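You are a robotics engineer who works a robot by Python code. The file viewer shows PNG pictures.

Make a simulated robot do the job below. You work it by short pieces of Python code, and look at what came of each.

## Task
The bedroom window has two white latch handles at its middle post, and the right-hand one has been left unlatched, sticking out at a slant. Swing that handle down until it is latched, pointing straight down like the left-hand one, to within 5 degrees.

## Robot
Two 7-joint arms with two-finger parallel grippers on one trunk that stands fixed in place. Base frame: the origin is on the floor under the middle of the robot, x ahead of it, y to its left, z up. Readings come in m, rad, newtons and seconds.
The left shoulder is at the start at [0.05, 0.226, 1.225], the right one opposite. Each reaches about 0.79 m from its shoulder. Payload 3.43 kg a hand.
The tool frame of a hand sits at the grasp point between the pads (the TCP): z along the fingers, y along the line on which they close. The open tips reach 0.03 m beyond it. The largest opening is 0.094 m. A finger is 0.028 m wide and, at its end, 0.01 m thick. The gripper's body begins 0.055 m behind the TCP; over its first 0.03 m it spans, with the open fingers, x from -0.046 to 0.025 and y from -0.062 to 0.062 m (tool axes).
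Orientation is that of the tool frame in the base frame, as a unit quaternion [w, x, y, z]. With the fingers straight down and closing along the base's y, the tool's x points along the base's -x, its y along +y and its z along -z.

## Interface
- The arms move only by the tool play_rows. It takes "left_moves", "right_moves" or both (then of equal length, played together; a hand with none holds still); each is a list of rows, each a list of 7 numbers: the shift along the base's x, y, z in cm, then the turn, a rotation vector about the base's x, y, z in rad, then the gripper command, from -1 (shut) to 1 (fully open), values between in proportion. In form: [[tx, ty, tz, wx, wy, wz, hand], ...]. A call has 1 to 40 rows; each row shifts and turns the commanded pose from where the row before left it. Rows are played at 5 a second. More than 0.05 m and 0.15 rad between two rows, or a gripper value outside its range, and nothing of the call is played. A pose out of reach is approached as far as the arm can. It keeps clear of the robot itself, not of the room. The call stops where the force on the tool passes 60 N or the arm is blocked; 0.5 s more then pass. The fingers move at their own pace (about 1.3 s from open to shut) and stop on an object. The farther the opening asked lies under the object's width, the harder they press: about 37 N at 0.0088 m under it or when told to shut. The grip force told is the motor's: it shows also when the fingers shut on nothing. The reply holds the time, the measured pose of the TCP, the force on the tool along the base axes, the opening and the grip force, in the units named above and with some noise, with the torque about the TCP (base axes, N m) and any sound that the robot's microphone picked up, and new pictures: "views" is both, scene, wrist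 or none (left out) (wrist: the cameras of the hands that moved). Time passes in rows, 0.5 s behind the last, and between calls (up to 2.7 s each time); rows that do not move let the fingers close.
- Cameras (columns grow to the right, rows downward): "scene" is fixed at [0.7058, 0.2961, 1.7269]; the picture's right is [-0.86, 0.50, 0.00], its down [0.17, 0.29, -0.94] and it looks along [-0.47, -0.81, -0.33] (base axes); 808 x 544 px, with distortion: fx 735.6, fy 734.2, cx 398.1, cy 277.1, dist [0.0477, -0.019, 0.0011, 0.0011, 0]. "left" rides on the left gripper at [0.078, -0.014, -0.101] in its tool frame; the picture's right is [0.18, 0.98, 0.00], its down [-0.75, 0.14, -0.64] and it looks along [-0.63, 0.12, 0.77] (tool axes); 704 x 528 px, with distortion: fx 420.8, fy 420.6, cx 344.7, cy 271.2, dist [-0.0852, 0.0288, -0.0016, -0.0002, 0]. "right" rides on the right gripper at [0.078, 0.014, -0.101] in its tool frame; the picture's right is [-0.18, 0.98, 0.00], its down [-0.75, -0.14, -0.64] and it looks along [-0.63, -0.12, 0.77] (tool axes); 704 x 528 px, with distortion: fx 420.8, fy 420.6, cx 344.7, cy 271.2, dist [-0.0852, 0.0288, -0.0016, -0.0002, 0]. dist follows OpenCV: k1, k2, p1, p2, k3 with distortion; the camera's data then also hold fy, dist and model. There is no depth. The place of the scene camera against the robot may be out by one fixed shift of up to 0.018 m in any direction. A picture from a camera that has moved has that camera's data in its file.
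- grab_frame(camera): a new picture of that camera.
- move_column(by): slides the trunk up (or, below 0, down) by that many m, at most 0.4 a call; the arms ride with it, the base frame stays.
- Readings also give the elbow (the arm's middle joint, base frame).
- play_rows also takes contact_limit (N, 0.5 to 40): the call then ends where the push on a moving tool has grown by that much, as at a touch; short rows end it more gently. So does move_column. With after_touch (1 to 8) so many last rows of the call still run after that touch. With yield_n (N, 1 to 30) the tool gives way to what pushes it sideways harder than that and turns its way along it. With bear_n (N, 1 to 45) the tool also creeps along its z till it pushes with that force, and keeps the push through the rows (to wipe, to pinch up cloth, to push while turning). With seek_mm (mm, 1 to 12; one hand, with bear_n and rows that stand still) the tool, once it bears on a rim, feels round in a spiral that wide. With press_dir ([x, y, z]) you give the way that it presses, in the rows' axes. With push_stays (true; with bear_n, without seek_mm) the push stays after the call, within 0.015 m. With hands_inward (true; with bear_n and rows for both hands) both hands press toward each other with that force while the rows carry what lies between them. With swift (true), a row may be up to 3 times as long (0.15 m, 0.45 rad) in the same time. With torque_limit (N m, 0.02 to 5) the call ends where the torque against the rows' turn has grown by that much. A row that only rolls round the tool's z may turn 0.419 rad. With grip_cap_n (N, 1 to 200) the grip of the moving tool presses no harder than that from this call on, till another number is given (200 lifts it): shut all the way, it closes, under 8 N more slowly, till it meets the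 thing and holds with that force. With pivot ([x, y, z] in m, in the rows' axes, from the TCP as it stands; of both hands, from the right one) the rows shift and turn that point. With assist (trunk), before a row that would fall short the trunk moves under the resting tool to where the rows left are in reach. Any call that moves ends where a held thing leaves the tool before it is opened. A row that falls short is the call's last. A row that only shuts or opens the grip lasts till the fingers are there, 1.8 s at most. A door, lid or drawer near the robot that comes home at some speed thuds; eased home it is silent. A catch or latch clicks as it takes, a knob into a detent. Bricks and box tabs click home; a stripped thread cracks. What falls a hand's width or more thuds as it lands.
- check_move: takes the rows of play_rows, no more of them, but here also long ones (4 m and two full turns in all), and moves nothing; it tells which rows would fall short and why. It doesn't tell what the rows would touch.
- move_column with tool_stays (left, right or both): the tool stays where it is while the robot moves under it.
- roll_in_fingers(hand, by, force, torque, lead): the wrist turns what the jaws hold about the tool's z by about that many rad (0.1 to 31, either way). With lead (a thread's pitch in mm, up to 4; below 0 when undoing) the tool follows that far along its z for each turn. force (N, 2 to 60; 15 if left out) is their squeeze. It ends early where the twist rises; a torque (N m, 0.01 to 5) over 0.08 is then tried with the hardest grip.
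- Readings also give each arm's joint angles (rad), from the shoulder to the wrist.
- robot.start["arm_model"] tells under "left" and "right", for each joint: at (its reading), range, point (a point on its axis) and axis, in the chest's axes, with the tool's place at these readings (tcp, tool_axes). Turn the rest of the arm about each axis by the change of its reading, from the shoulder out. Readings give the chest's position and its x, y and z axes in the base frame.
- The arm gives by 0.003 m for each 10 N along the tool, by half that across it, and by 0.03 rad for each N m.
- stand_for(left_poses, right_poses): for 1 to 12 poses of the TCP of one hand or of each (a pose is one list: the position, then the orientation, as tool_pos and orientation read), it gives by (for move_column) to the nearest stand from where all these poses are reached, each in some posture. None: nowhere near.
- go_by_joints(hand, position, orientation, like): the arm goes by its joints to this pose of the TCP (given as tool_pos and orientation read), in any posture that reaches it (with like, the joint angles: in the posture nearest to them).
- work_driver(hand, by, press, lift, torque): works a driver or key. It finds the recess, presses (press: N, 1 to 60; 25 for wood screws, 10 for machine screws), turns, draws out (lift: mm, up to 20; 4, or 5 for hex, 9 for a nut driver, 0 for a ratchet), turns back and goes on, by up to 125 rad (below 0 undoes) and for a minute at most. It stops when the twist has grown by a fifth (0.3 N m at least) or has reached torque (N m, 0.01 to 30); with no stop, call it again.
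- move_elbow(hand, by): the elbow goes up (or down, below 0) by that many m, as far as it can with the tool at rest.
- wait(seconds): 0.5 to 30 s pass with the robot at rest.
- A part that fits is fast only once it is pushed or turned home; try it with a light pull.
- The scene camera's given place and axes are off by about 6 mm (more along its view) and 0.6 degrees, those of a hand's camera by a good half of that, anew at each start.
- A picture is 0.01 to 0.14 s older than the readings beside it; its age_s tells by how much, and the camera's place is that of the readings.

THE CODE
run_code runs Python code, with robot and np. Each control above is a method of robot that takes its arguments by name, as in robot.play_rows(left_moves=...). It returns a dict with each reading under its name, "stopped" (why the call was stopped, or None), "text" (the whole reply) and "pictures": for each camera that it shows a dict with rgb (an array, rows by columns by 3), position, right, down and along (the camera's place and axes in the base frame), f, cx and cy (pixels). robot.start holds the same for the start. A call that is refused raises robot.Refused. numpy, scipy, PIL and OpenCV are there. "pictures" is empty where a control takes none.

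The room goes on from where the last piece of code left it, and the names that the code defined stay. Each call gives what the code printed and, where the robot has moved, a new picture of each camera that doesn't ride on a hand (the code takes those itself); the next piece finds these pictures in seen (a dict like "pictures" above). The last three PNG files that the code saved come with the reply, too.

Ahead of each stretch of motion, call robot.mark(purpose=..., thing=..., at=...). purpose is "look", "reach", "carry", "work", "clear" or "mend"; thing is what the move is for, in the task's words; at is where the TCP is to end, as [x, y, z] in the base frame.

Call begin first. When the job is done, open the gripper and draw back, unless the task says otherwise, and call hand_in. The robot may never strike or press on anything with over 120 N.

Request:
begin()

```text
The code runs in /workdir/runs/start0.
t: 0.0
left_tool_pos: [0.2809, -0.0404, 1.4351]
left_orientation: [0.0, -0.001, 1.0, -0.001]
left_force: [-0.3, -0.8, 0.7]
left_wrist_torque: [0.02, -0.01, -0.03]
left_grip_width: 0.094
left_finger_force: 0.0
left_joint angles: [2.595, 0.01, -1.532, 1.082, -0.609, 2.011, -1.815]
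left_elbow: [0.2085, 0.2085, 1.4833]
right_tool_pos: [0.1908, -0.2095, 1.434]
right_orientation: [0.0, 0.0, 1.0, 0.001]
right_force: [0.3, -0.5, 0.5]
right_wrist_torque: [-0.01, 0.03, 0.02]
right_grip_width: 0.094
right_finger_force: 0.0
right_joint angles: [0.257, 2.56, 0.714, 1.703, -0.264, 2.011, -2.393]
right_elbow: [0.0007, -0.3826, 1.4823]
trunk travel left (down, up): [-0.252, 0.015]
chest position: [-0.0005, -0.0003, 1.224]
chest axes: [[1.0, 0.0, 0.0], [0.0, 1.0, 0.0], [0.0, 0.0, 1.0]]
at 0 s; pictures: scene
```

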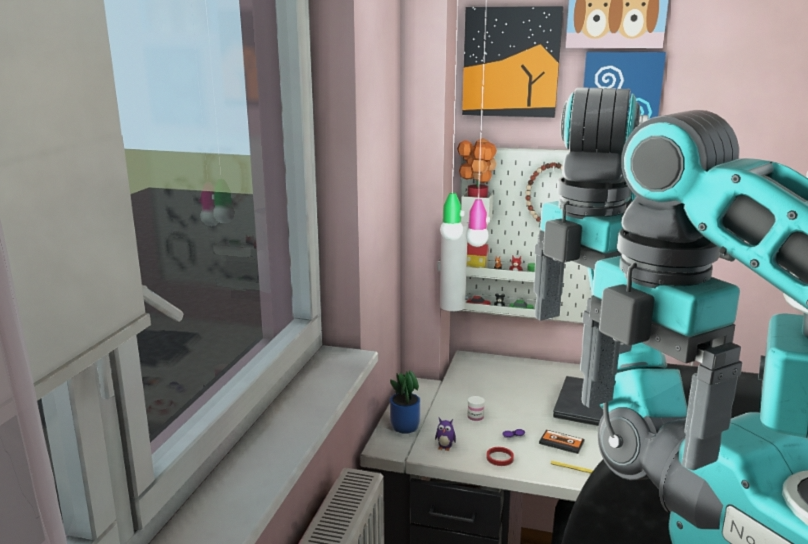

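```python
from PIL import Image
import json
print({k:v for k,v in robot.start.items() if k not in('pictures','text')})
P={}
for c in ['scene','left','right']:
    r=robot.grab_frame(camera=c)
    print(r.keys())
    p=r['pictures'][c]; P[c]=p
    print(c,{k:v for k,v in p.items() if k!='rgb'})
    im=Image.fromarray(p['rgb'])
    if c=='scene': im=im.resize((1616,1088),Image.LANCZOS)
    im.save(c+'.png')
```

```text
{'stopped': None, 't': 0.0, 'left_tool_pos': [0.2809, -0.0404, 1.4351], 'left_orientation': [0.0, -0.001, 1.0, -0.001], 'left_force': [-0.3, -0.8, 0.7], 'left_wrist_torque': [0.02, -0.01, -0.03], 'left_grip_width': 0.094, 'left_finger_force': 0.0, 'left_joint angles': [2.595, 0.01, -1.532, 1.082, -0.609, 2.011, -1.815], 'left_elbow': [0.2085, 0.2085, 1.4833], 'right_tool_pos': [0.1908, -0.2095, 1.434], 'right_orientation': [0.0, 0.0, 1.0, 0.001], 'right_force': [0.3, -0.5, 0.5], 'right_wrist_torque': [-0.01, 0.03, 0.02], 'right_grip_width': 0.094, 'right_finger_force': 0.0, 'right_joint angles': [0.257, 2.56, 0.714, 1.703, -0.264, 2.011, -2.393], 'right_elbow': [0.0007, -0.3826, 1.4823], 'trunk travel left (down, up)': [-0.252, 0.015], 'chest position': [-0.0005, -0.0003, 1.224], 'chest axes': [[1.0, 0.0, 0.0], [0.0, 1.0, 0.0], [0.0, 0.0, 1.0]], 'arm_model': {'left': {'at': [2.596, 0.01012, -1.5324, 1.08193, -0.60982, 2.00992, -1.81462], 'range': [[-1.15192, 2.96706], [-0.40143, 2.56563], [-2.56563, 2.56563], [0.03491, 2.51327], [-2.86234, 2.86234], [-2.00713, 2.00713], [-3.00197, 3.00197]], 'point': [[0.05, 0.1612, 0.0], [0.05, 0.2256, 0.0], [0.0973, 0.2265, 0.0779], [0.2071, 0.2087, 0.2603], [0.2371, 0.1357, 0.3152], [0.281, -0.0397, 0.4006], [0.281, -0.0398, 0.3456]], 'axis': [[0.0, -1.0, 0.0], [-0.8548, 0.0, 0.5189], [-0.5189, -0.0102, -0.8548], [0.8544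, -0.0384, -0.5182], [-0.2193, 0.8774, -0.4268], [0.9702, 0.2424, -0.0003], [-0.0002, 0.0018, 1.0]], 'slides': [False, False, False, False, False, False, False], 'tcp': [0.281, -0.04, 0.2106], 'tool_axes': [[-1.0, -0.001, -0.0002], [-0.001, 1.0, -0.0018], [0.0002, -0.0018, -1.0]]}, 'right': {'at': [0.25691, 2.56005, 0.71367, 1.70414, -0.2632, 2.00992, -2.3932], 'range': [[-1.15192, 2.96706], [-0.40143, 2.56563], [-2.56563, 2.56563], [0.03491, 2.51327], [-2.86234, 2.86234], [-2.00713, 2.00713], [-3.00197, 3.00197]], 'point': [[0.05, -0.1612, 0.0], [0.05, -0.2256, 0.0], [0.0306, -0.2757, 0.0737], [-0.0017, -0.3816, 0.2563], [0.0581, -0.3331, 0.314], [0.1905, -0.2102, 0.3995], [0.1906, -0.2101, 0.3445]], 'axis': [[0.0, -1.0, 0.0], [-0.9672, 0.0, -0.2542], [-0.2124, -0.5493, 0.8082], [-0.7386, 0.6317, 0.2353], [0.6623, 0.6151, 0.4278], [-0.6805, 0.7327, 0.0001], [0.002, 0.002, -1.0]], 'slides': [False, False, False, False, False, False, False], 'tcp': [0.1909, -0.2098, 0.2095], 'tool_axes': [[-1.0, -0.0001, -0.002], [-0.0001, 1.0, 0.002], [0.002, 0.002, -1.0]]}}}
dict_keys(['stopped', 'text', 'taken', 'pictures'])
scene {'position': array([0.7058, 0.2961, 1.7269]), 'right': array([-0.8646,  0.5025,  0.    ]), 'down': array([ 0.1677,  0.2885, -0.9427]), 'along': array([-0.4737, -0.815 , -0.3337]), 'f': 735.6, 'cx': 398.1, 'cy': 277.1, 'fy': 734.2, 'dist': array([ 0.0477, -0.019 ,  0.0011,  0.0011,  0.    ]), 'model': 'radial', 'age_s': 0.097}
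dict_keys(['stopped', 'text', 'taken', 'pictures'])
left {'position': array([ 0.203 , -0.0549,  1.5359]), 'right': array([-0.1837,  0.983 , -0.0021]), 'down': array([0.7528, 0.142 , 0.6427]), 'along': array([ 0.632 ,  0.1165, -0.7661]), 'f': 420.8, 'cx': 344.7, 'cy': 271.2, 'fy': 420.6, 'dist': array([-0.0852,  0.0288, -0.0016, -0.0002,  0.    ]), 'model': 'radial', 'age_s': 0.044}
dict_keys(['stopped', 'text', 'taken', 'pictures'])
right {'position': array([ 0.112 , -0.1958,  1.5356]), 'right': array([0.1847, 0.9828, 0.0028]), 'down': array([ 0.7527, -0.1433,  0.6426]), 'along': array([ 0.632 , -0.1165, -0.7662]), 'f': 420.8, 'cx': 344.7, 'cy': 271.2, 'fy': 420.6, 'dist': array([-0.0852,  0.0288, -0.0016, -0.0002,  0.    ]), 'model': 'radial', 'age_s': 0.049}
at 0 s; pictures: scene.png, left.png, right.png
```

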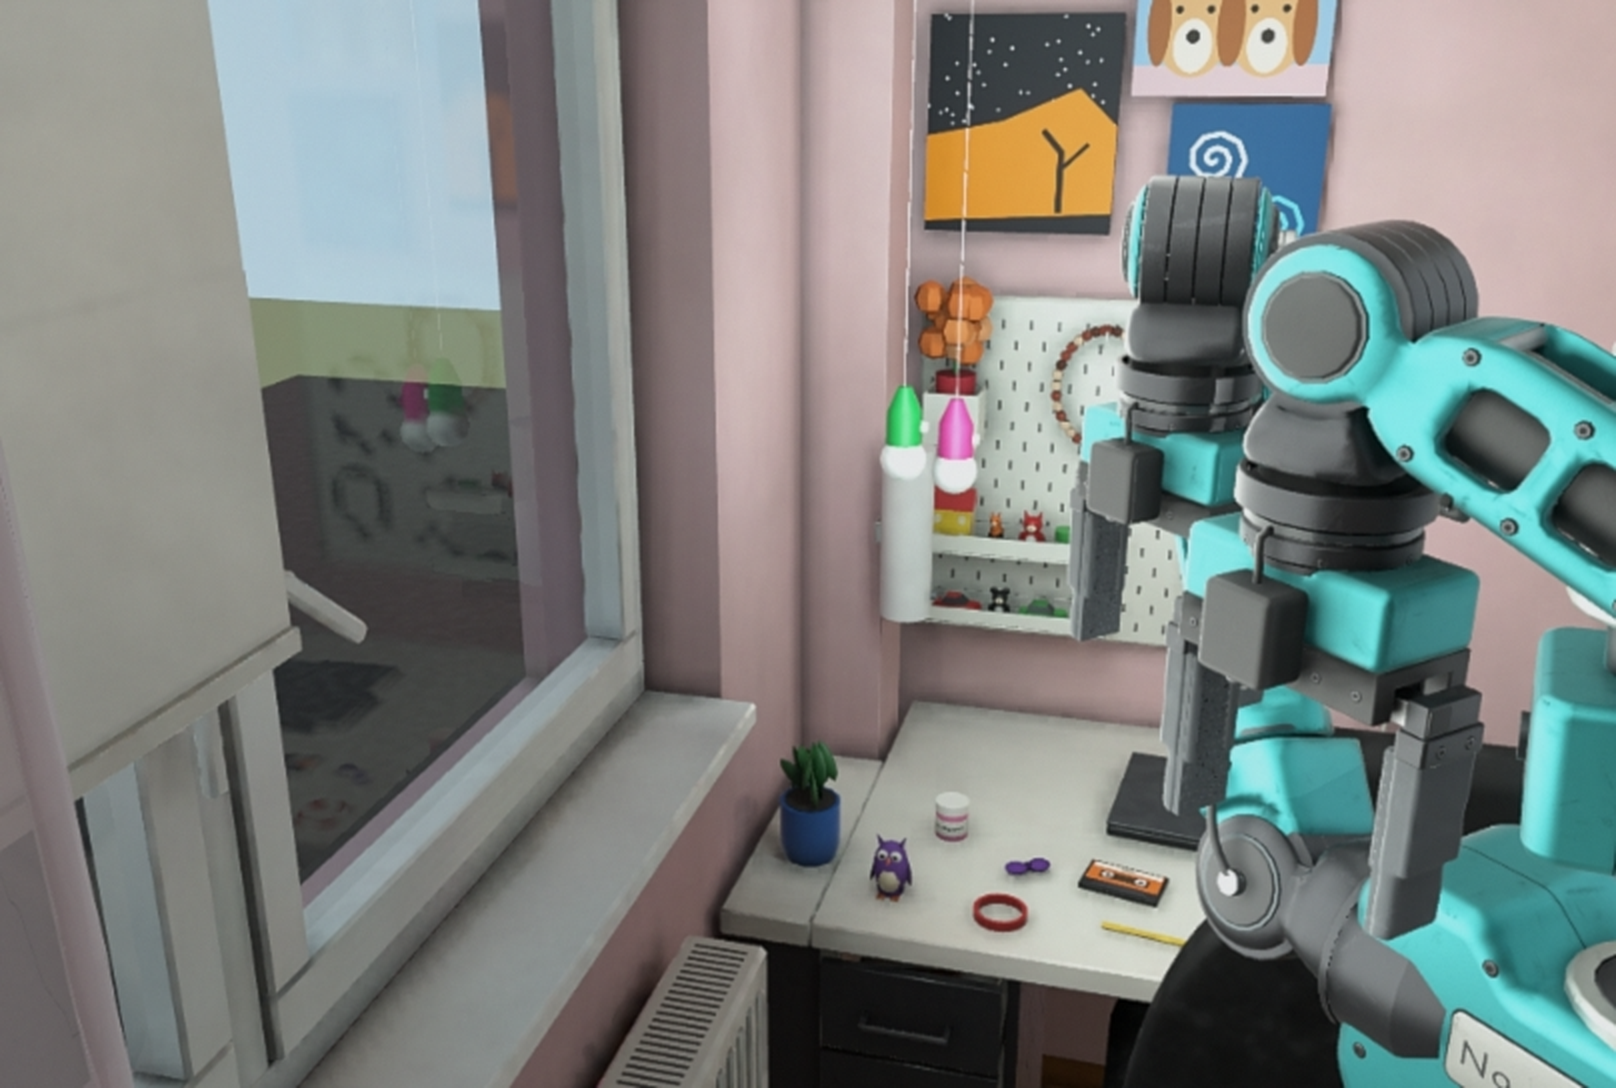

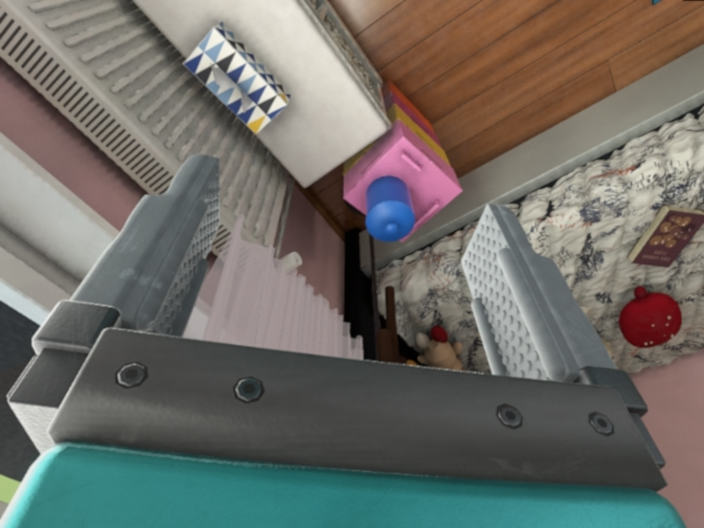

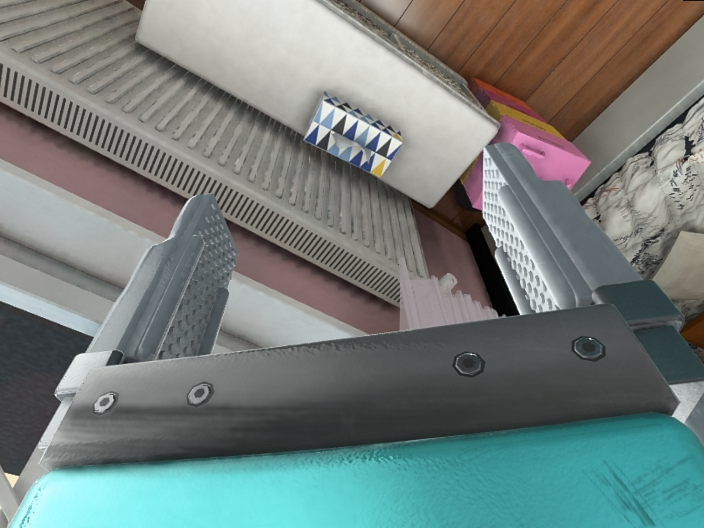

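```python
import cv2
from scipy.spatial.transform import Rotation as Rot
np.set_printoptions(precision=4,suppress=True)
def ray(p,u,v):
    K=np.array([[p['f'],0,p['cx']],[0,p['fy'],p['cy']],[0,0,1]])
    x,y=cv2.undistortPointsIter(np.array([[[u,v]]],float),K,np.array(p['dist']),None,None,(3,100,1e-9))[0,0]
    d=x*np.array(p['right'])+y*np.array(p['down'])+np.array(p['along'])
    return d/np.linalg.norm(d)
def proj(p,X):
    X=np.atleast_2d(X)-p['position']
    C=np.stack([X@p['right'],X@p['down'],X@p['along']],1)
    K=np.array([[p['f'],0,p['cx']],[0,p['fy'],p['cy']],[0,0,1]])
    return cv2.projectPoints(C,np.zeros(3),np.zeros(3),K,np.array(p['dist']))[0][:,0]
def tri(obs):
    A=np.zeros((3,3));b=np.zeros(3)
    for p,u,v in obs:
        d=ray(p,u,v);M=np.eye(3)-np.outer(d,d);A+=M;b+=M@p['position']
    X=np.linalg.solve(A,b)
    return X,[proj(p,X)[0]-[u,v] for p,u,v in obs]
def crop(p,box,s,name,g=1):
    a=p['rgb']
    if g!=1: a=(255*(a/255.)**g).astype(np.uint8)
    im=Image.fromarray(a).crop(box);im=im.resize((im.width*s,im.height*s),Image.BICUBIC);im.save(name)
S=P['scene']
def hdir(p,a,b):
    n=np.cross(ray(p,*a),ray(p,*b));d=np.cross(n,[0,0,1]);return d/np.linalg.norm(d), n/np.linalg.norm(n)
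print(hdir(S,(377,354),(235,543)))
print(hdir(S,(318,348),(145,530)))
print(hdir(S,(149,314),(35,384)))
print(hdir(P['right'],(0,100),(400,308)))
print(hdir(P['right'],(0,160),(370,333)))
print(hdir(P['left'],(0,120),(110,230)))
print(ray(S,181,316),ray(S,144,291),ray(S,108,396))
crop(S,(0,240,240,544),4,'a.png')
```

```text
(array([-0.7287, -0.6848,  0.    ]), array([ 0.5705, -0.6071,  0.5531]))
(array([-0.7303, -0.6832,  0.    ]), array([ 0.5172, -0.5528,  0.6534]))
(array([-0.7278, -0.6858,  0.    ]), array([ 0.3733, -0.3961,  0.8389]))
(array([-0.7099, -0.7043,  0.    ]), array([ 0.5724, -0.577 ,  0.5825]))
(array([-0.7007, -0.7135,  0.    ]), array([ 0.5348, -0.5252,  0.662 ]))
(array([-0.7945, -0.6073,  0.    ]), array([ 0.4457, -0.5831,  0.6792]))
[-0.2017 -0.908  -0.3673] [-0.1637 -0.9289 -0.3322] [-0.0996 -0.8891 -0.4467]
at 0 s; pictures: a.png
```

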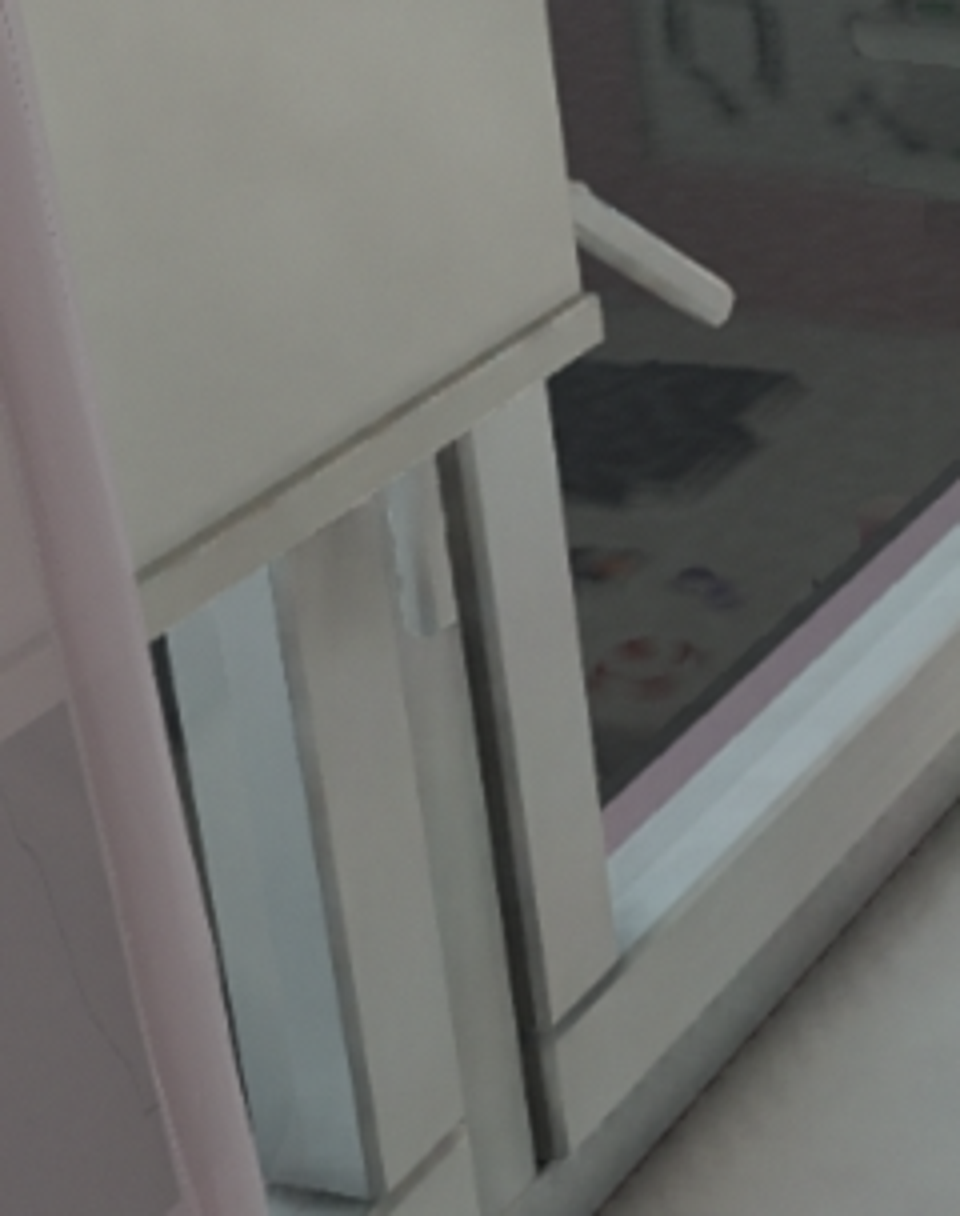

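```python
crop(P['right'],(0,0,704,528),2,'a.png')
crop(P['left'],(0,0,704,528),2,'b.png')
crop(S,(130,300,450,544),4,'c.png')
```

```text
at 0 s; pictures: a.png, b.png, c.png
```

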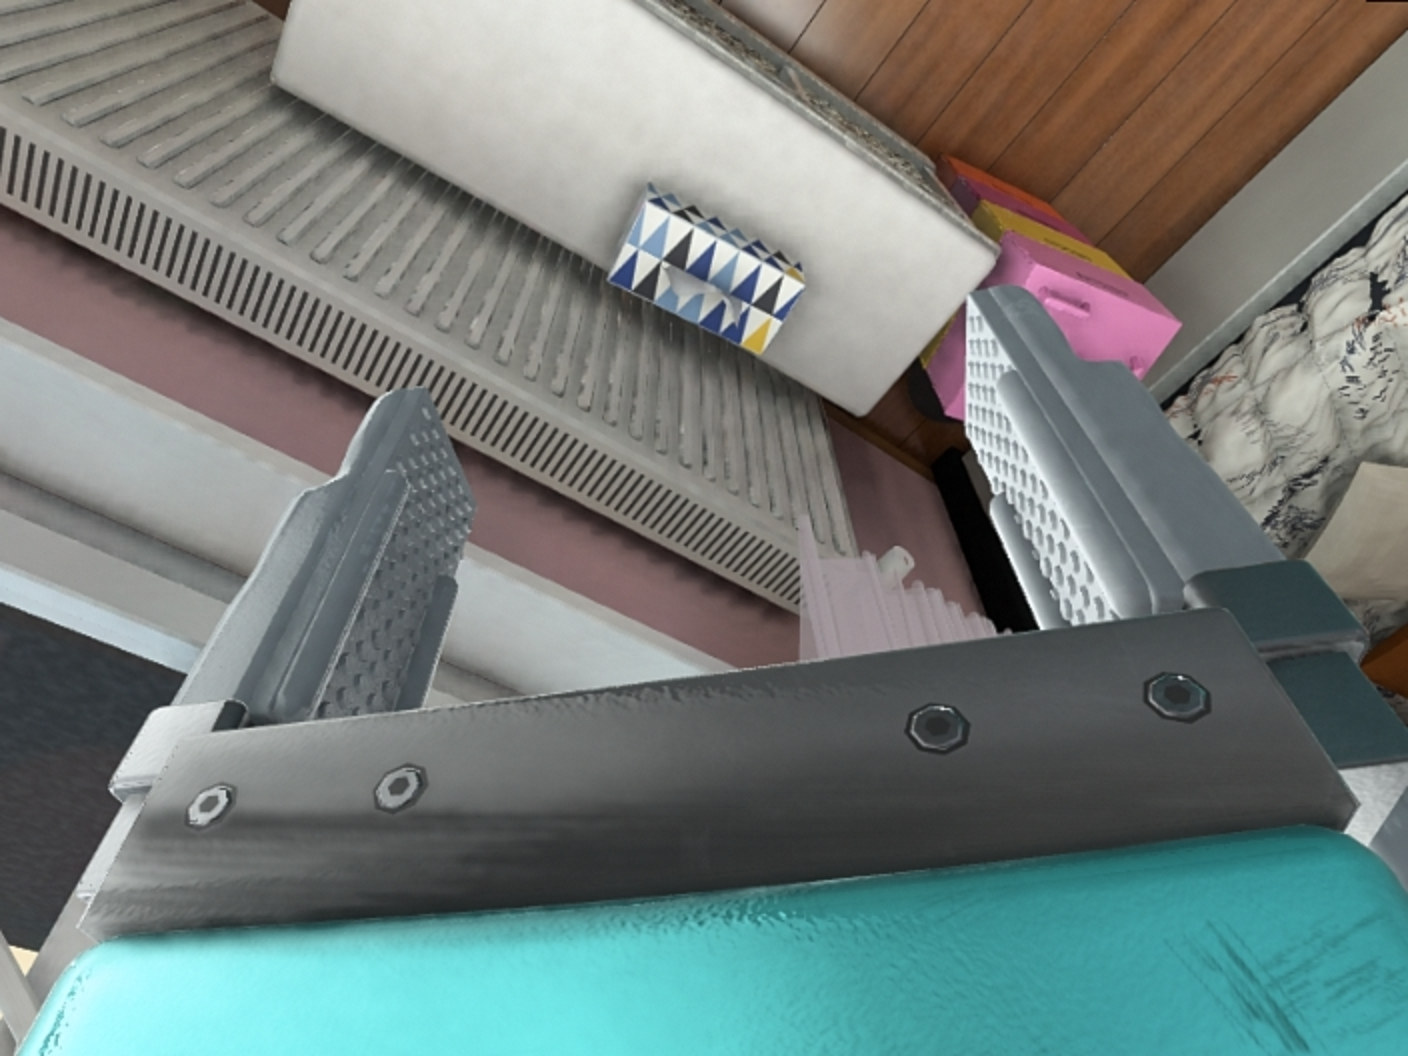

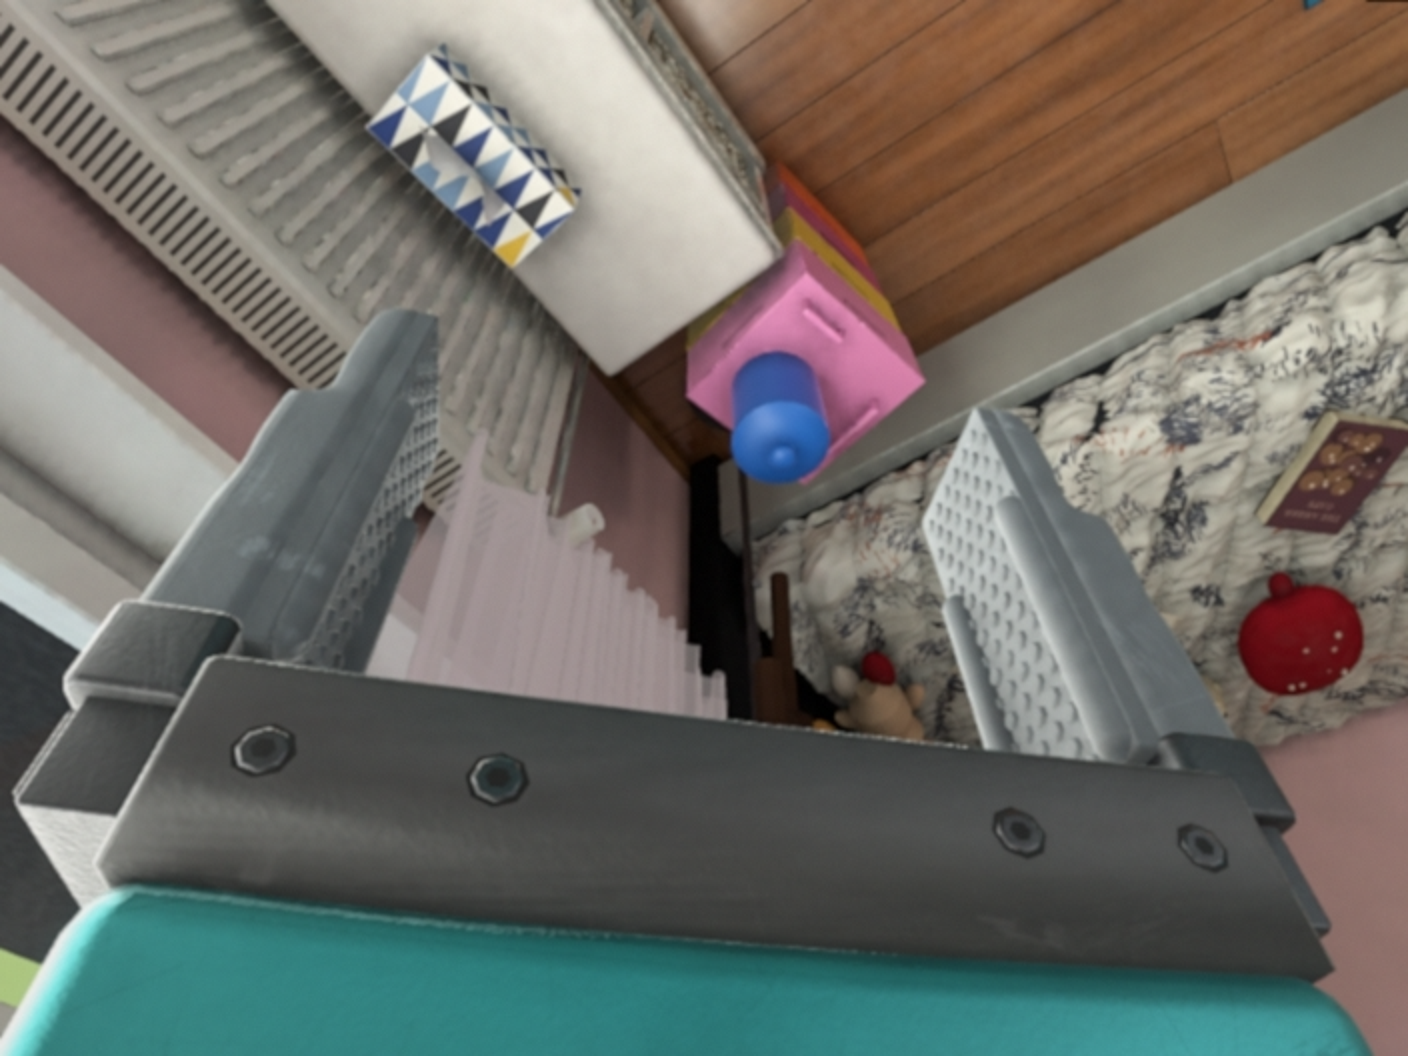

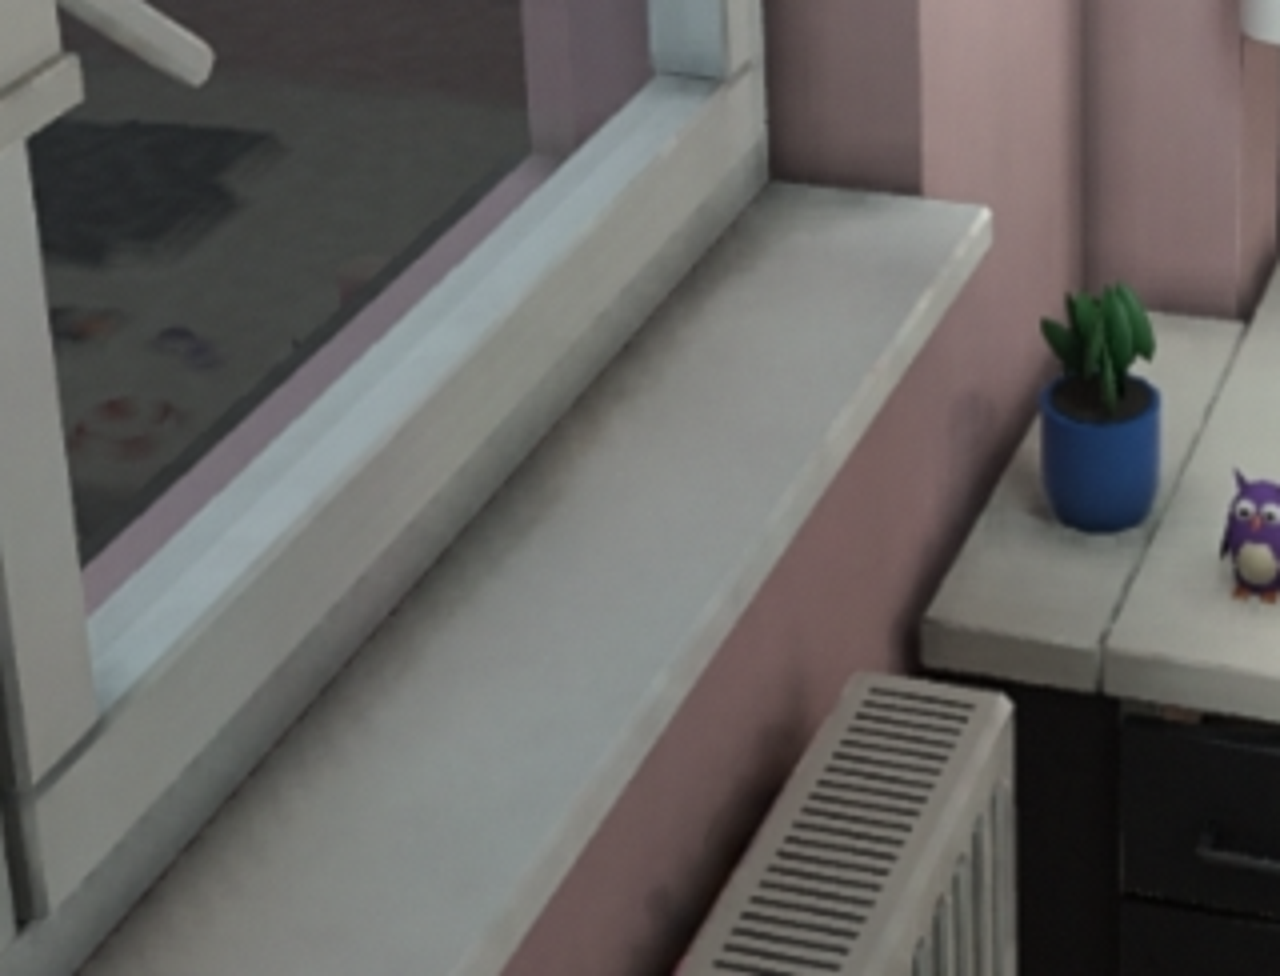

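```python
L,R=P['left'],P['right']
Nw=np.array([0.685,-0.729,0]);Nw/=np.linalg.norm(Nw);Rw=np.cross(Nw,[0,0,1]);Z=np.array([0,0,1.])
def W(X): return np.array([X@Nw,X@Rw,X[2]])
for nm,l,r in [('box',(367,128),(607,281)),('box2',(512,266),(761,357)),('bench',(610,375),(862,416)),('knob',(592,517),(901,558)),('curt',(482,430),(804,514)),('pink',(925,380),(1182,324)),('skirt',(688,476),(932,478))]:
    X,e=tri([(L,l[0]/2,l[1]/2),(R,r[0]/2,r[1]/2)]);print(nm,X,W(X),e)
def line2(p,u,v):
    d=W(ray(p,u,v));o=W(p['position']);return o[[0,2]],d[[0,2]]/np.linalg.norm(d[[0,2]])
def isect(*ls):
    A=np.zeros((2,2));b=np.zeros(2)
    for o,d in ls:
        M=np.eye(2)-np.outer(d,d);A+=M;b+=M@o
    return np.linalg.solve(A,b)
print('sill low',isect(line2(S,130+750/4,300+600/4),line2(R,100,206)))
print('rad back',isect(line2(S,130+760/4,300+830/4),line2(R,100,152)))
print('sill back',isect(line2(S,130+400/4,300+615/4),line2(R,100,281)))
print('glass',isect(line2(S,130+300/4,300+405/4),line2(R,90,335)))
for n in [0.6,0.65,0.7,0.75,0.8,0.85]:
    out=[]
    for uv in [(181,317),(144,291),(108,397),(150,318)]:
        d=ray(S,*uv);t=(n-S['position']@Nw)/(d@Nw);out.append(W(S['position']+t*d))
    print(n,out)
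```

```text
box [ 0.4983 -0.3678  0.5436] [ 0.6093 -0.1113  0.5436] [array([-0.3945,  0.5132]), array([ 0.2451, -0.558 ])]
box2 [ 0.6218 -0.1952  0.5683] [ 0.5681 -0.3195  0.5683] [array([-0.7668,  0.9239]), array([ 0.4874, -1.0536])]
bench [ 0.8033 -0.0613  0.4624] [ 0.5947 -0.5434  0.4624] [array([-0.2181,  0.2637]), array([ 0.1715, -0.3139])]
knob [ 0.8513 -0.0571  0.7301] [ 0.6246 -0.5813  0.7301] [array([-0.2664,  0.3534]), array([ 0.1814, -0.4037])]
curt [ 0.6816 -0.1761  0.827 ] [ 0.5951 -0.3761  0.827 ] [array([ 0.2899, -0.4349]), array([-0.1114,  0.4622])]
pink [0.6914 0.3565 0.5337] [ 0.2136 -0.748   0.5337] [array([-0.3186,  0.289 ]), array([ 0.3024, -0.4034])]
skirt [1.2299 0.128  0.0783] [ 0.7489 -0.9839  0.0783] [array([-0.6736,  0.7664]), array([ 0.4791, -0.9363])]
sill low [0.8133 0.8662]
rad back [0.8313 0.6893]
sill back [0.924  0.9369]
glass [1.0181 0.9938]
0.6 [array([ 0.6   , -0.2291,  1.4928]), array([ 0.6   , -0.2725,  1.5314]), array([ 0.6   , -0.3265,  1.47  ]), array([ 0.6   , -0.2692,  1.508 ])]
0.65 [array([ 0.65  , -0.1557,  1.4576]), array([ 0.65  , -0.2056,  1.5019]), array([ 0.65  , -0.2677,  1.4314]), array([ 0.65  , -0.2019,  1.4751])]
0.7 [array([ 0.7   , -0.0823,  1.4224]), array([ 0.7   , -0.1387,  1.4725]), array([ 0.7   , -0.209 ,  1.3927]), array([ 0.7   , -0.1345,  1.4422])]
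0.75 [array([ 0.75  , -0.0089,  1.3872]), array([ 0.75  , -0.0718,  1.4431]), array([ 0.75  , -0.1502,  1.3541]), array([ 0.75  , -0.0672,  1.4093])]
0.8 [array([0.8   , 0.0645, 1.352 ]), array([ 0.8   , -0.005 ,  1.4137]), array([ 0.8   , -0.0915,  1.3155]), array([0.8   , 0.0002, 1.3764])]
0.85 [array([0.85  , 0.1379, 1.3168]), array([0.85  , 0.0619, 1.3843]), array([ 0.85  , -0.0328,  1.2768]), array([0.85  , 0.0676, 1.3434])]
at 0 s; pictures: none, as the robot has not moved
```

```python
def B(n,r,z): return n*Nw+r*Rw+z*Z
def toolR(a,pitch=0):
    # a: lever angle from straight down toward the right; tool x points to the pivot
    x=np.cos(a)*Z-np.sin(a)*Rw; z=Nw; y=np.cross(z,x)
    return Rot.from_rotvec(Rw*pitch)*Rot.from_matrix(np.stack([x,y,z],1))
def q2R(q): return Rot.from_quat([q[1],q[2],q[3],q[0]])
def R2q(r): q=r.as_quat(); return [q[3],q[0],q[1],q[2]]
def rows_to(p0,r0,p1,r1,g0,g1,n=None,vmax=0.035,wmax=0.13):
    dp=np.array(p1)-p0; w=(r1*r0.inv()).as_rotvec()
    if n is None: n=int(np.ceil(max(np.linalg.norm(dp)/vmax,np.linalg.norm(w)/wmax,1)))+2
    k=np.minimum(np.minimum(np.arange(1,n+1),np.arange(n,0,-1)),3).astype(float);k/=k.sum()
    return [[*map(float,dp*100*f),*map(float,w*f),float(g1)] for f in k]
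st=robot.start
p0=np.array(st['right_tool_pos']);r0=q2R(st['right_orientation'])
p1=B(0.55,0.02,1.41);r1=toolR(np.radians(40))
rows=rows_to(p0,r0,p1,r1,1,1);print(len(rows))
print(robot.check_move(right_moves=rows)['text'])
p2=B(0.79,0.03,1.38);p3=B(0.79,-0.03,1.35)
rows2=rows+rows_to(p1,r1,p2,toolR(0.9),1,1,n=6)+rows_to(p2,toolR(0.9),p3,toolR(0),1,1,n=8)
c=robot.check_move(right_moves=rows2);print(c)
print(robot.stand_for(right_poses=[[*p1,*R2q(r1)],[*p2,*R2q(toolR(0.9))],[*p3,*R2q(toolR(0))]]))
```

```text
26
right hand would fall short: row 2, 3, 4, 5, 6, 7, 8, 9, 10, 11, 12, 13, 14, 15, 16, 17, 18, 19, 20, 21, 22, 23, 24, 25 (row 2: joint 2, 6 at its end (1 is at the shoulder); short by 0.006 m and 0.07 rad; another posture of the arm reaches the last pose; with assist the robot looks for a place from which the rows are in reach)
{'stopped': None, 'text': 'right hand would fall short: row 2, 3, 4, 5, 6, 7, 8, 9, 10, 11, 12, 13, 14, 15, 16, 17, 18, 19, 20, 21, 22, 23, 24, 25, 26, 27, 28, 29, 30, 31, 32, 33, 34, 35, 36, 37, 38, 39, 40 (row 2: joint 2, 6 at its end (1 is at the shoulder); short by 0.009 m and 0.105 rad; another posture of the arm reaches the last pose; with assist the robot looks for a place from which the rows are in reach)', 'right hand would fall short': 'row 2, 3, 4, 5, 6, 7, 8, 9, 10, 11, 12, 13, 14, 15, 16, 17, 18, 19, 20, 21, 22, 23, 24, 25, 26, 27, 28, 29, 30, 31, 32, 33, 34, 35, 36, 37, 38, 39, 40 (row 2: joint 2, 6 at its end (1 is at the shoulder); short by 0.009 m and 0.105 rad; another posture of the arm reaches the last pose; with assist the robot looks for a place from which the rows are in reach)', 'pictures': {}}
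{'stopped': None, 'text': 'by: 0.0', 'by': 0.0, 'pictures': {}}
at 0 s; pictures: scene
```

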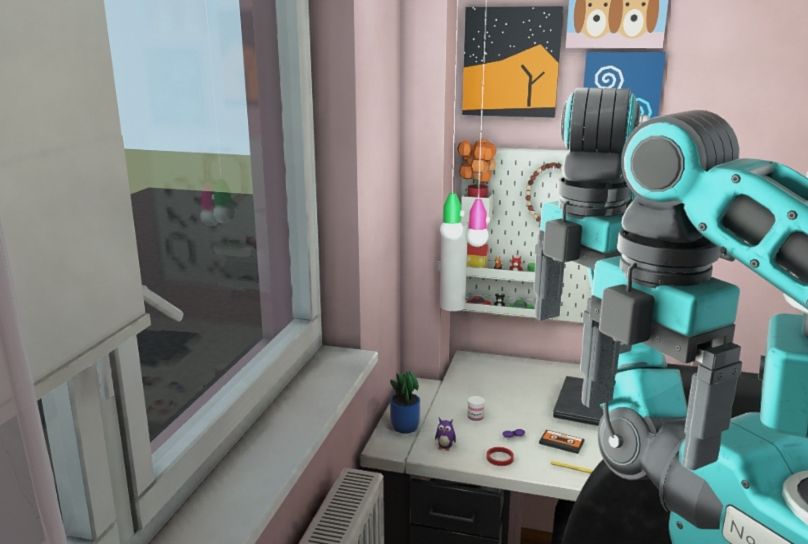

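```python
from scipy.optimize import least_squares
AM=st['arm_model'];CH=np.array(st['chest position'])
def fk(q,h='right',ch=None):
    ch=CH if ch is None else ch
    m=AM[h];Rm=np.eye(3);t=np.zeros(3);pts=[]
    for i in range(7):
        p=np.array(m['point'][i]);a=np.array(m['axis'][i]);a=a/np.linalg.norm(a)
        pts.append(Rm@p+t+ch)
        Ri=Rot.from_rotvec(a*(q[i]-m['at'][i])).as_matrix()
        t=Rm@(p-Ri@p)+t;Rm=Rm@Ri
    return Rm@np.array(m['tcp'])+t+ch,Rot.from_matrix(Rm@np.array(m['tool_axes']).T),np.array(pts)
def ik(p,r,q0,h='right',wq=0.003,qref=None):
    rg=np.array(AM[h]['range']);qref=q0 if qref is None else qref
    def f(q):
        pp,rr,_=fk(q,h);return np.r_[pp-p,0.3*(rr*r.inv()).as_rotvec(),wq*(q-qref)]
    s=least_squares(f,np.clip(q0,rg[:,0]+.051,rg[:,1]-.051),bounds=(rg[:,0]+.05,rg[:,1]-.05))
    return s.x,np.linalg.norm(s.fun[:6])
q0=np.array(st['right_joint angles'])
rng=np.random.default_rng(0);rg=np.array(AM['right']['range'])
for pp,rr in [(p1,r1),(B(.6,.02,1.41),r1),(p2,toolR(.9)),(p3,toolR(0))]:
    print('pose',W(pp))
    for k in range(10):
        s=q0 if k==0 else rng.uniform(rg[:,0],rg[:,1])
        q,e=ik(pp,rr,s)
        if e<0.004: print(k,q.round(2),round(e,4),'elbow',W(fk(q)[2][3]).round(2))
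```

```text
pose [0.55 0.02 1.41]
1 [ 1.18  0.31  0.07  2.36  2.59  1.96 -0.87] 0.0003 elbow [ 0.46 -0.02  1.13]
4 [ 0.36  2.29  0.21  2.36 -2.25  1.5   0.96] 0.0002 elbow [0.33 0.31 1.42]
5 [ 0.27  2.11  0.37  2.36 -2.32  1.65  0.83] 0.0001 elbow [0.37 0.31 1.38]
6 [-0.52  1.81  1.29  2.36 -2.54  1.92  0.52] 0.0002 elbow [0.44 0.28 1.3 ]
7 [ 0.21  2.03  0.46  2.36 -2.35  1.7   0.78] 0.0003 elbow [0.39 0.31 1.37]
8 [ 2.32  1.34 -1.52  2.36  0.55 -1.96 -2.69] 0.0003 elbow [0.46 0.27 1.29]
9 [ 0.39  2.41  0.13  2.36  0.93 -1.4  -2.1 ] 0.0001 elbow [0.3  0.31 1.44]
pose [0.6  0.02 1.41]
1 [ 1.39 -0.35  0.57  2.23  2.33  1.33 -1.42] 0.0001 elbow [ 0.33 -0.16  1.19]
2 [ 0.32  2.52 -0.02  2.23 -2.29  1.19  1.13] 0.0002 elbow [0.29 0.28 1.46]
4 [ 0.32  2.5  -0.02  2.23 -2.29  1.2   1.12] 0.0001 elbow [0.29 0.29 1.46]
6 [ 1.11  0.45  0.11  2.23  2.77  1.84 -0.7 ] 0.0001 elbow [0.47 0.03 1.12]
9 [ 0.11  1.94  0.47  2.23  0.65 -1.61 -2.46] 0.0001 elbow [0.41 0.31 1.34]
pose [0.79 0.03 1.38]
0 [-0.47  1.87  0.74  1.63 -2.73  1.09  0.41] 0.0003 elbow [0.45 0.27 1.31]
1 [ 1.07  1.11 -0.31  1.63  0.11 -1.24  2.95] 0.0003 elbow [0.49 0.21 1.17]
2 [ 1.13  0.37  0.42  1.63  2.81  1.15 -1.01] 0.0001 elbow [0.46 0.01 1.12]
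4 [ 1.88 -0.23  1.43  1.63 -0.57 -0.65  0.98] 0.0001 elbow [ 0.36 -0.12  1.32]
6 [ 1.37  0.02  0.8   1.63 -0.51 -0.97  1.68] 0.0 elbow [ 0.42 -0.09  1.18]
7 [ 1.07  1.11 -0.31  1.63  0.11 -1.24  2.95] 0.0001 elbow [0.49 0.21 1.17]
9 [-0.6   1.83  0.91  1.63 -2.76  1.11  0.36] 0.0001 elbow [0.45 0.27 1.3 ]
pose [ 0.79 -0.03  1.35]
1 [ 2.32  1.18 -2.13  1.59 -2.81  1.18  1.42] 0.0009 elbow [0.47 0.23 1.31]
3 [-0.53  2.1   0.55  1.59 -2.72  1.11  1.63] 0.0001 elbow [0.45 0.22 1.36]
4 [ 1.16  0.08  0.55  1.6  -0.55 -0.97  2.95] 0.0001 elbow [ 0.42 -0.06  1.12]
5 [ 2.57  0.02  2.52  1.59  0.54 -0.49 -0.17] 0.0002 elbow [0.33 0.   1.47]
6 [ 2.14 -0.3   1.9   1.59 -0.19 -0.37  1.19] 0.0001 elbow [ 0.32 -0.11  1.38]
7 [ 1.31 -0.1   0.79  1.59 -0.62 -0.83  2.69] 0.0001 elbow [ 0.39 -0.11  1.16]
9 [ 1.81 -0.34  1.47  1.59  2.59  0.5  -1.21] 0.0002 elbow [ 0.33 -0.14  1.3 ]
at 0 s; pictures: none, as the robot has not moved
```

```python
qL=np.array(st['left_joint angles']);pl,rl,ptl=fk(qL,'left')
def dens(pts): return np.vstack([np.linspace(a,b,12) for a,b in zip(pts[:-1],pts[1:])])
LL=dens(np.vstack([ptl[1:],pl-[0,0,.03]]))
flip=Rot.from_rotvec([0,0,np.pi])
pa=B(.57,.03,1.41)
for nm,rr,s in [('A',r1,[.3,2.3,.2,2.3,.85,-1.4,-2.1]),('B',r1,[.3,2.3,.2,2.3,-2.3,1.4,1.0]),('C',r1*flip,[.3,2.3,.2,2.3,-2.3,1.4,-2.1])]:
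    q,e=ik(pa,rr,np.array(s));print(nm,q.round(2),e)
    for f in np.linspace(0,1,9):
        p,r,pts=fk(q0+f*(q-q0));RR=dens(np.vstack([pts[3:],p+r.apply([0,0,.03])]))
        print('  ',W(p).round(3),W(r.apply([0,0,1])).round(2),np.linalg.norm(RR[:,None]-LL[None],axis=2).min().round(3))
    fl=flip if nm=='C' else Rot.identity()
    q2,e=ik(p2,toolR(.9)*fl,q);q3,e3=ik(p3,toolR(0)*fl,q2);print(q2.round(2),q3.round(2),e,e3)
```

```text
A [ 0.41  2.3   0.1   2.32  0.85 -1.41 -2.19] 1.3812102030640819e-05
   [0.284 0.005 1.434] [ 0. -0. -1.] 0.192
   [ 0.272 -0.063  1.427] [-0.17 -0.37 -0.92] 0.113
   [ 0.271 -0.121  1.447] [-0.27 -0.68 -0.68] 0.055
   [ 0.294 -0.162  1.484] [-0.24 -0.9  -0.36] 0.066
   [ 0.344 -0.176  1.518] [-0.04 -1.   -0.03] 0.123
   [ 0.416 -0.162  1.533] [ 0.27 -0.94  0.19] 0.191
   [ 0.492 -0.119  1.517] [ 0.62 -0.74  0.26] 0.243
   [ 0.549 -0.052  1.471] [ 0.9  -0.41  0.17] 0.256
   [0.57 0.03 1.41] [1. 0. 0.] 0.261
[-0.14  2.23  0.06  1.63  0.55 -0.9  -2.3 ] [-0.45  2.18  0.4   1.59  0.47 -1.07 -1.43] 5.99320016882923e-05 5.821882612244424e-05
B [ 0.4   2.28  0.11  2.32 -2.29  1.42  0.94] 1.2387210803187852e-05
   [0.284 0.005 1.434] [ 0. -0. -1.] 0.192
   [0.34  0.007 1.415] [ 0.19  0.   -0.98] 0.201
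   [0.394 0.015 1.401] [ 0.38  0.03 -0.92] 0.211
   [0.444 0.026 1.394] [ 0.55  0.08 -0.83] 0.222
   [0.487 0.038 1.392] [ 0.71  0.12 -0.7 ] 0.232
   [0.522 0.046 1.394] [ 0.83  0.15 -0.54] 0.242
   [0.548 0.048 1.399] [ 0.92  0.14 -0.36] 0.25
   [0.564 0.043 1.405] [ 0.98  0.09 -0.18] 0.256
   [0.57 0.03 1.41] [ 1.  0. -0.] 0.261
[-0.14  2.22  0.06  1.63 -2.6   0.91  0.83] [-0.46  2.17  0.41  1.59 -2.68  1.07  1.71] 6.020086252909706e-05 5.8447260993389625e-05
C [ 0.41  2.29  0.1   2.32 -2.29  1.41 -2.19] 1.383559981916129e-05
   [0.284 0.005 1.434] [ 0. -0. -1.] 0.192
   [0.34  0.007 1.415] [ 0.19  0.   -0.98] 0.201
   [0.394 0.015 1.401] [ 0.38  0.03 -0.92] 0.211
   [0.444 0.026 1.394] [ 0.55  0.08 -0.83] 0.221
   [0.487 0.037 1.392] [ 0.71  0.13 -0.7 ] 0.231
   [0.522 0.045 1.394] [ 0.83  0.15 -0.54] 0.241
   [0.548 0.048 1.4  ] [ 0.92  0.14 -0.36] 0.249
   [0.564 0.043 1.405] [ 0.98  0.09 -0.17] 0.256
   [0.57 0.03 1.41] [1. 0. 0.] 0.261
[-0.14  2.23  0.06  1.63 -2.6   0.9  -2.3 ] [-0.45  2.17  0.4   1.59 -2.67  1.07 -1.43] 5.9970542844046214e-05 5.8266688006842775e-05
at 0 s; pictures: none, as the robot has not moved
```

```python
def TR(a): return toolR(a)*flip
pa=B(.58,.06,1.35);ra=TR(np.radians(45))
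qa,e=ik(pa,ra,np.array([.1,2.25,.2,2.3,-2.3,1.4,-2.1]));print(qa,e)
robot.mark(purpose='reach',thing='right-hand window latch handle',at=[float(x) for x in pa])
o=robot.go_by_joints(hand='right',position=[float(x) for x in pa],orientation=[float(x) for x in R2q(ra)],like=[float(x) for x in qa])
print(o['text'])
R1=robot.grab_frame(camera='right')['pictures']['right'];crop(R1,(0,0,704,528),2,'a.png')
```

```text
[ 0.5273  2.3183 -0.238   2.4633 -2.4916  1.3306 -2.1022] 0.000206721317039421
t: 3.4
left_tool_pos: [0.281, -0.0403, 1.4351]
left_orientation: [0.0, -0.001, 1.0, -0.001]
left_force: [0.1, 0.7, -0.3]
left_wrist_torque: [-0.01, 0.0, -0.01]
left_grip_width: 0.094
left_finger_force: 0.1
left_joint angles: [2.597, 0.01, -1.532, 1.08, -0.609, 2.011, -1.815]
left_elbow: [0.2085, 0.2085, 1.4833]
right_tool_pos: [0.3535, -0.4643, 1.3503]
right_orientation: [0.492, 0.012, 0.706, -0.509]
right_force: [0.0, 0.4, -0.8]
right_wrist_torque: [-0.01, 0.01, 0.06]
right_grip_width: 0.094
right_finger_force: 0.0
right_joint angles: [0.525, 2.325, -0.243, 2.466, -2.496, 1.33, -2.093]
right_elbow: [-0.0382, -0.4467, 1.409]
trunk travel left (down, up): [-0.252, 0.015]
chest position: [-0.0004, -0.0003, 1.2238]
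chest axes: [[1.0, 0.0, -0.0001], [0.0, 1.0, -0.0001], [0.0001, 0.0001, 1.0]]
at 3 s; pictures: scene, a.png
```

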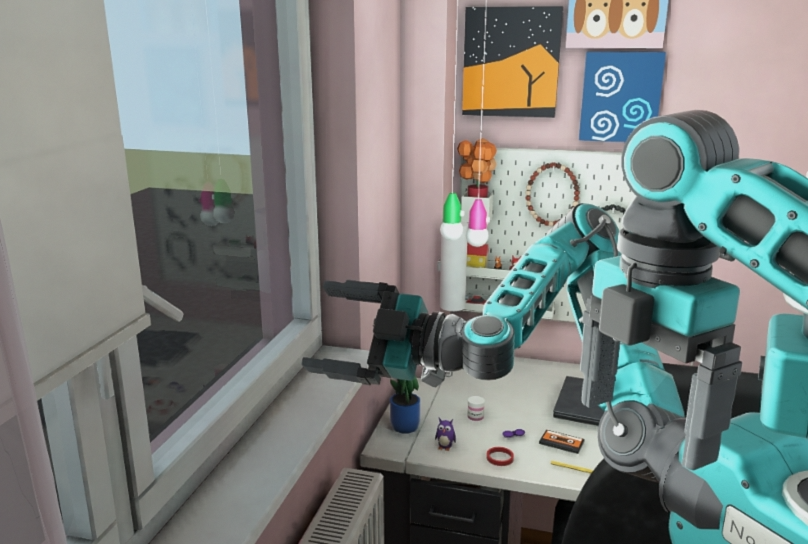

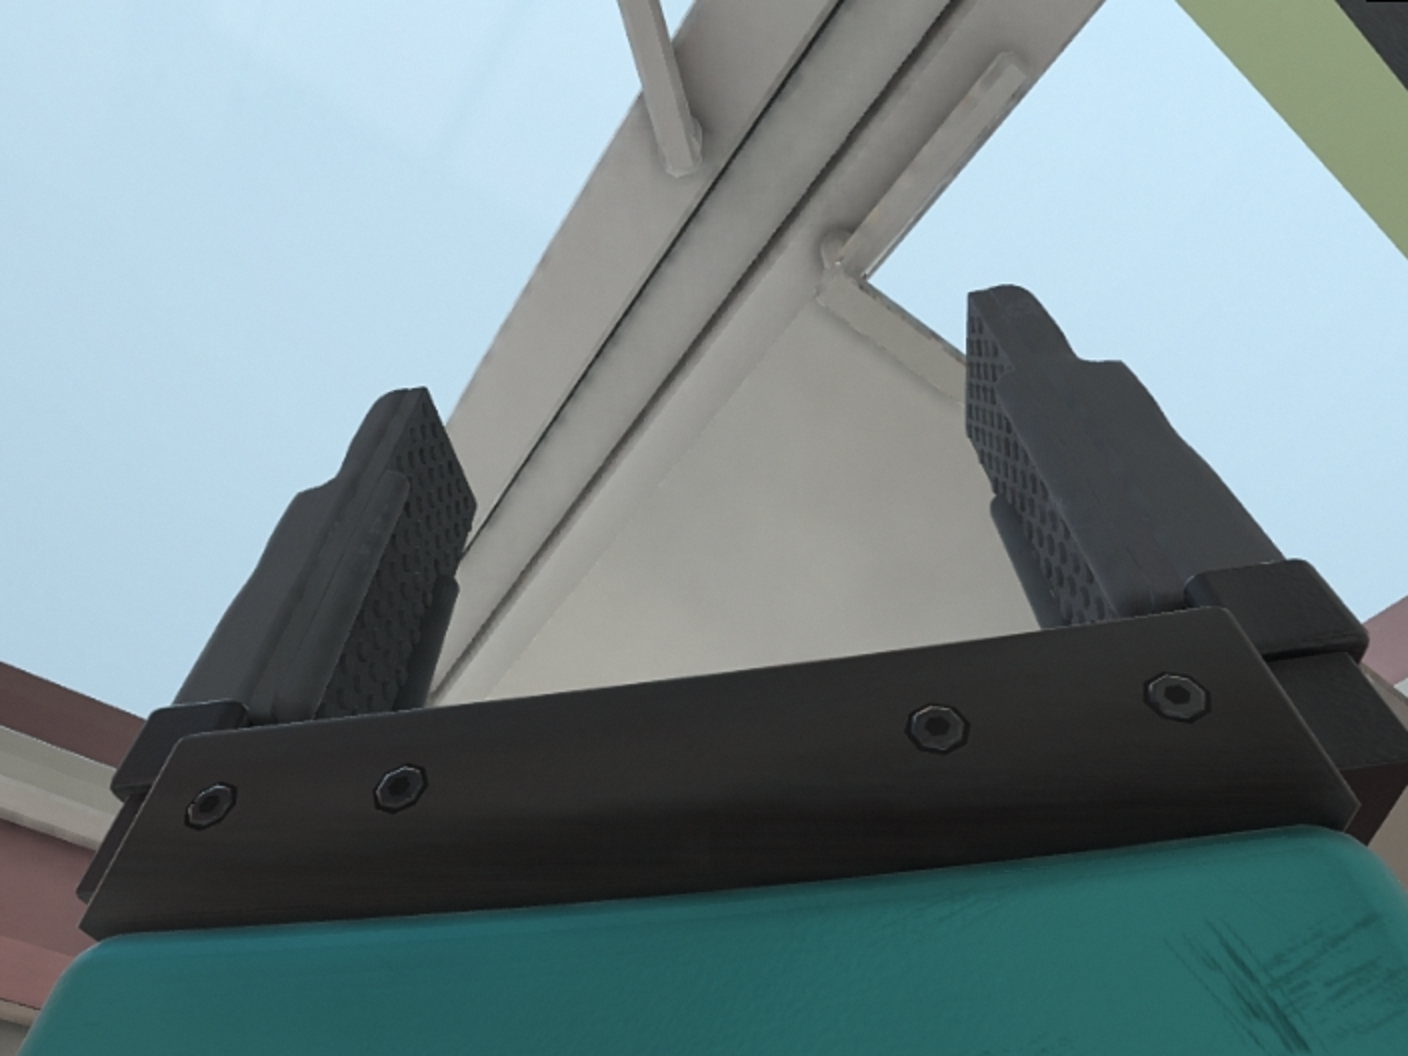

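```python
def avg(cam,n=6):
    ps=[robot.grab_frame(camera=cam)['pictures'][cam] for i in range(n)]
    p=dict(ps[-1]);p['rgb']=np.mean([x['rgb'] for x in ps],0).round().astype(np.uint8)
    for k in['position','right','down','along']: p[k]=np.mean([x[k] for x in ps],0)
    return p
R1=avg('right');S1=avg('scene')
for nm,s,r in [('left tip',(110,397),(1016/2,62/2)),('blind corner',(150.5,320),(826/2,285/2))]:
    X,e=tri([(S1,*s),(R1,*r)]);print(nm,W(X),e)
def onN(p,u,v,n):
    d=ray(p,u,v);return W(p['position']+d*(n-p['position']@Nw)/(d@Nw))
def rect(p,n,r0,r1,z0,z1,s=3000):
    rr,zz=np.meshgrid(np.arange(r0,r1,1/s),np.arange(z1,z0,-1/s))
    X=n*Nw+rr.reshape(-1,1)*Rw+zz.reshape(-1,1)*Z
    X=X-p['position'];x=X@p['right']/(X@p['along']);y=X@p['down']/(X@p['along'])
    k1,k2,a,b,_=p['dist'];r2=x*x+y*y;f=1+k1*r2+k2*r2*r2
    u=p['f']*(x*f+2*a*x*y+b*(r2+2*x*x))+p['cx'];v=p['fy']*(y*f+a*(r2+2*y*y)+2*b*x*y)+p['cy']
    return cv2.remap(p['rgb'],u.reshape(rr.shape).astype(np.float32),v.reshape(rr.shape).astype(np.float32),cv2.INTER_CUBIC)
def enh(a,lo=70,hi=190): return np.clip((a.astype(float)-lo)*255/(hi-lo),0,255).astype(np.uint8)
crop({'rgb':enh(R1['rgb'])},(280,0,560,200),5,'a.png')
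crop({'rgb':enh(S1['rgb'],40,170)},(70,270,210,420),7,'b.png')
```

```text
left tip [ 0.8483 -0.0324  1.2692] [array([0.1364, 5.5016]), array([-8.5578,  4.2407])]
blind corner [ 0.7946 -0.0104  1.371 ] [array([-1.3127,  5.7729]), array([-8.3631,  4.1435])]
at 3 s; pictures: a.png, b.png
```

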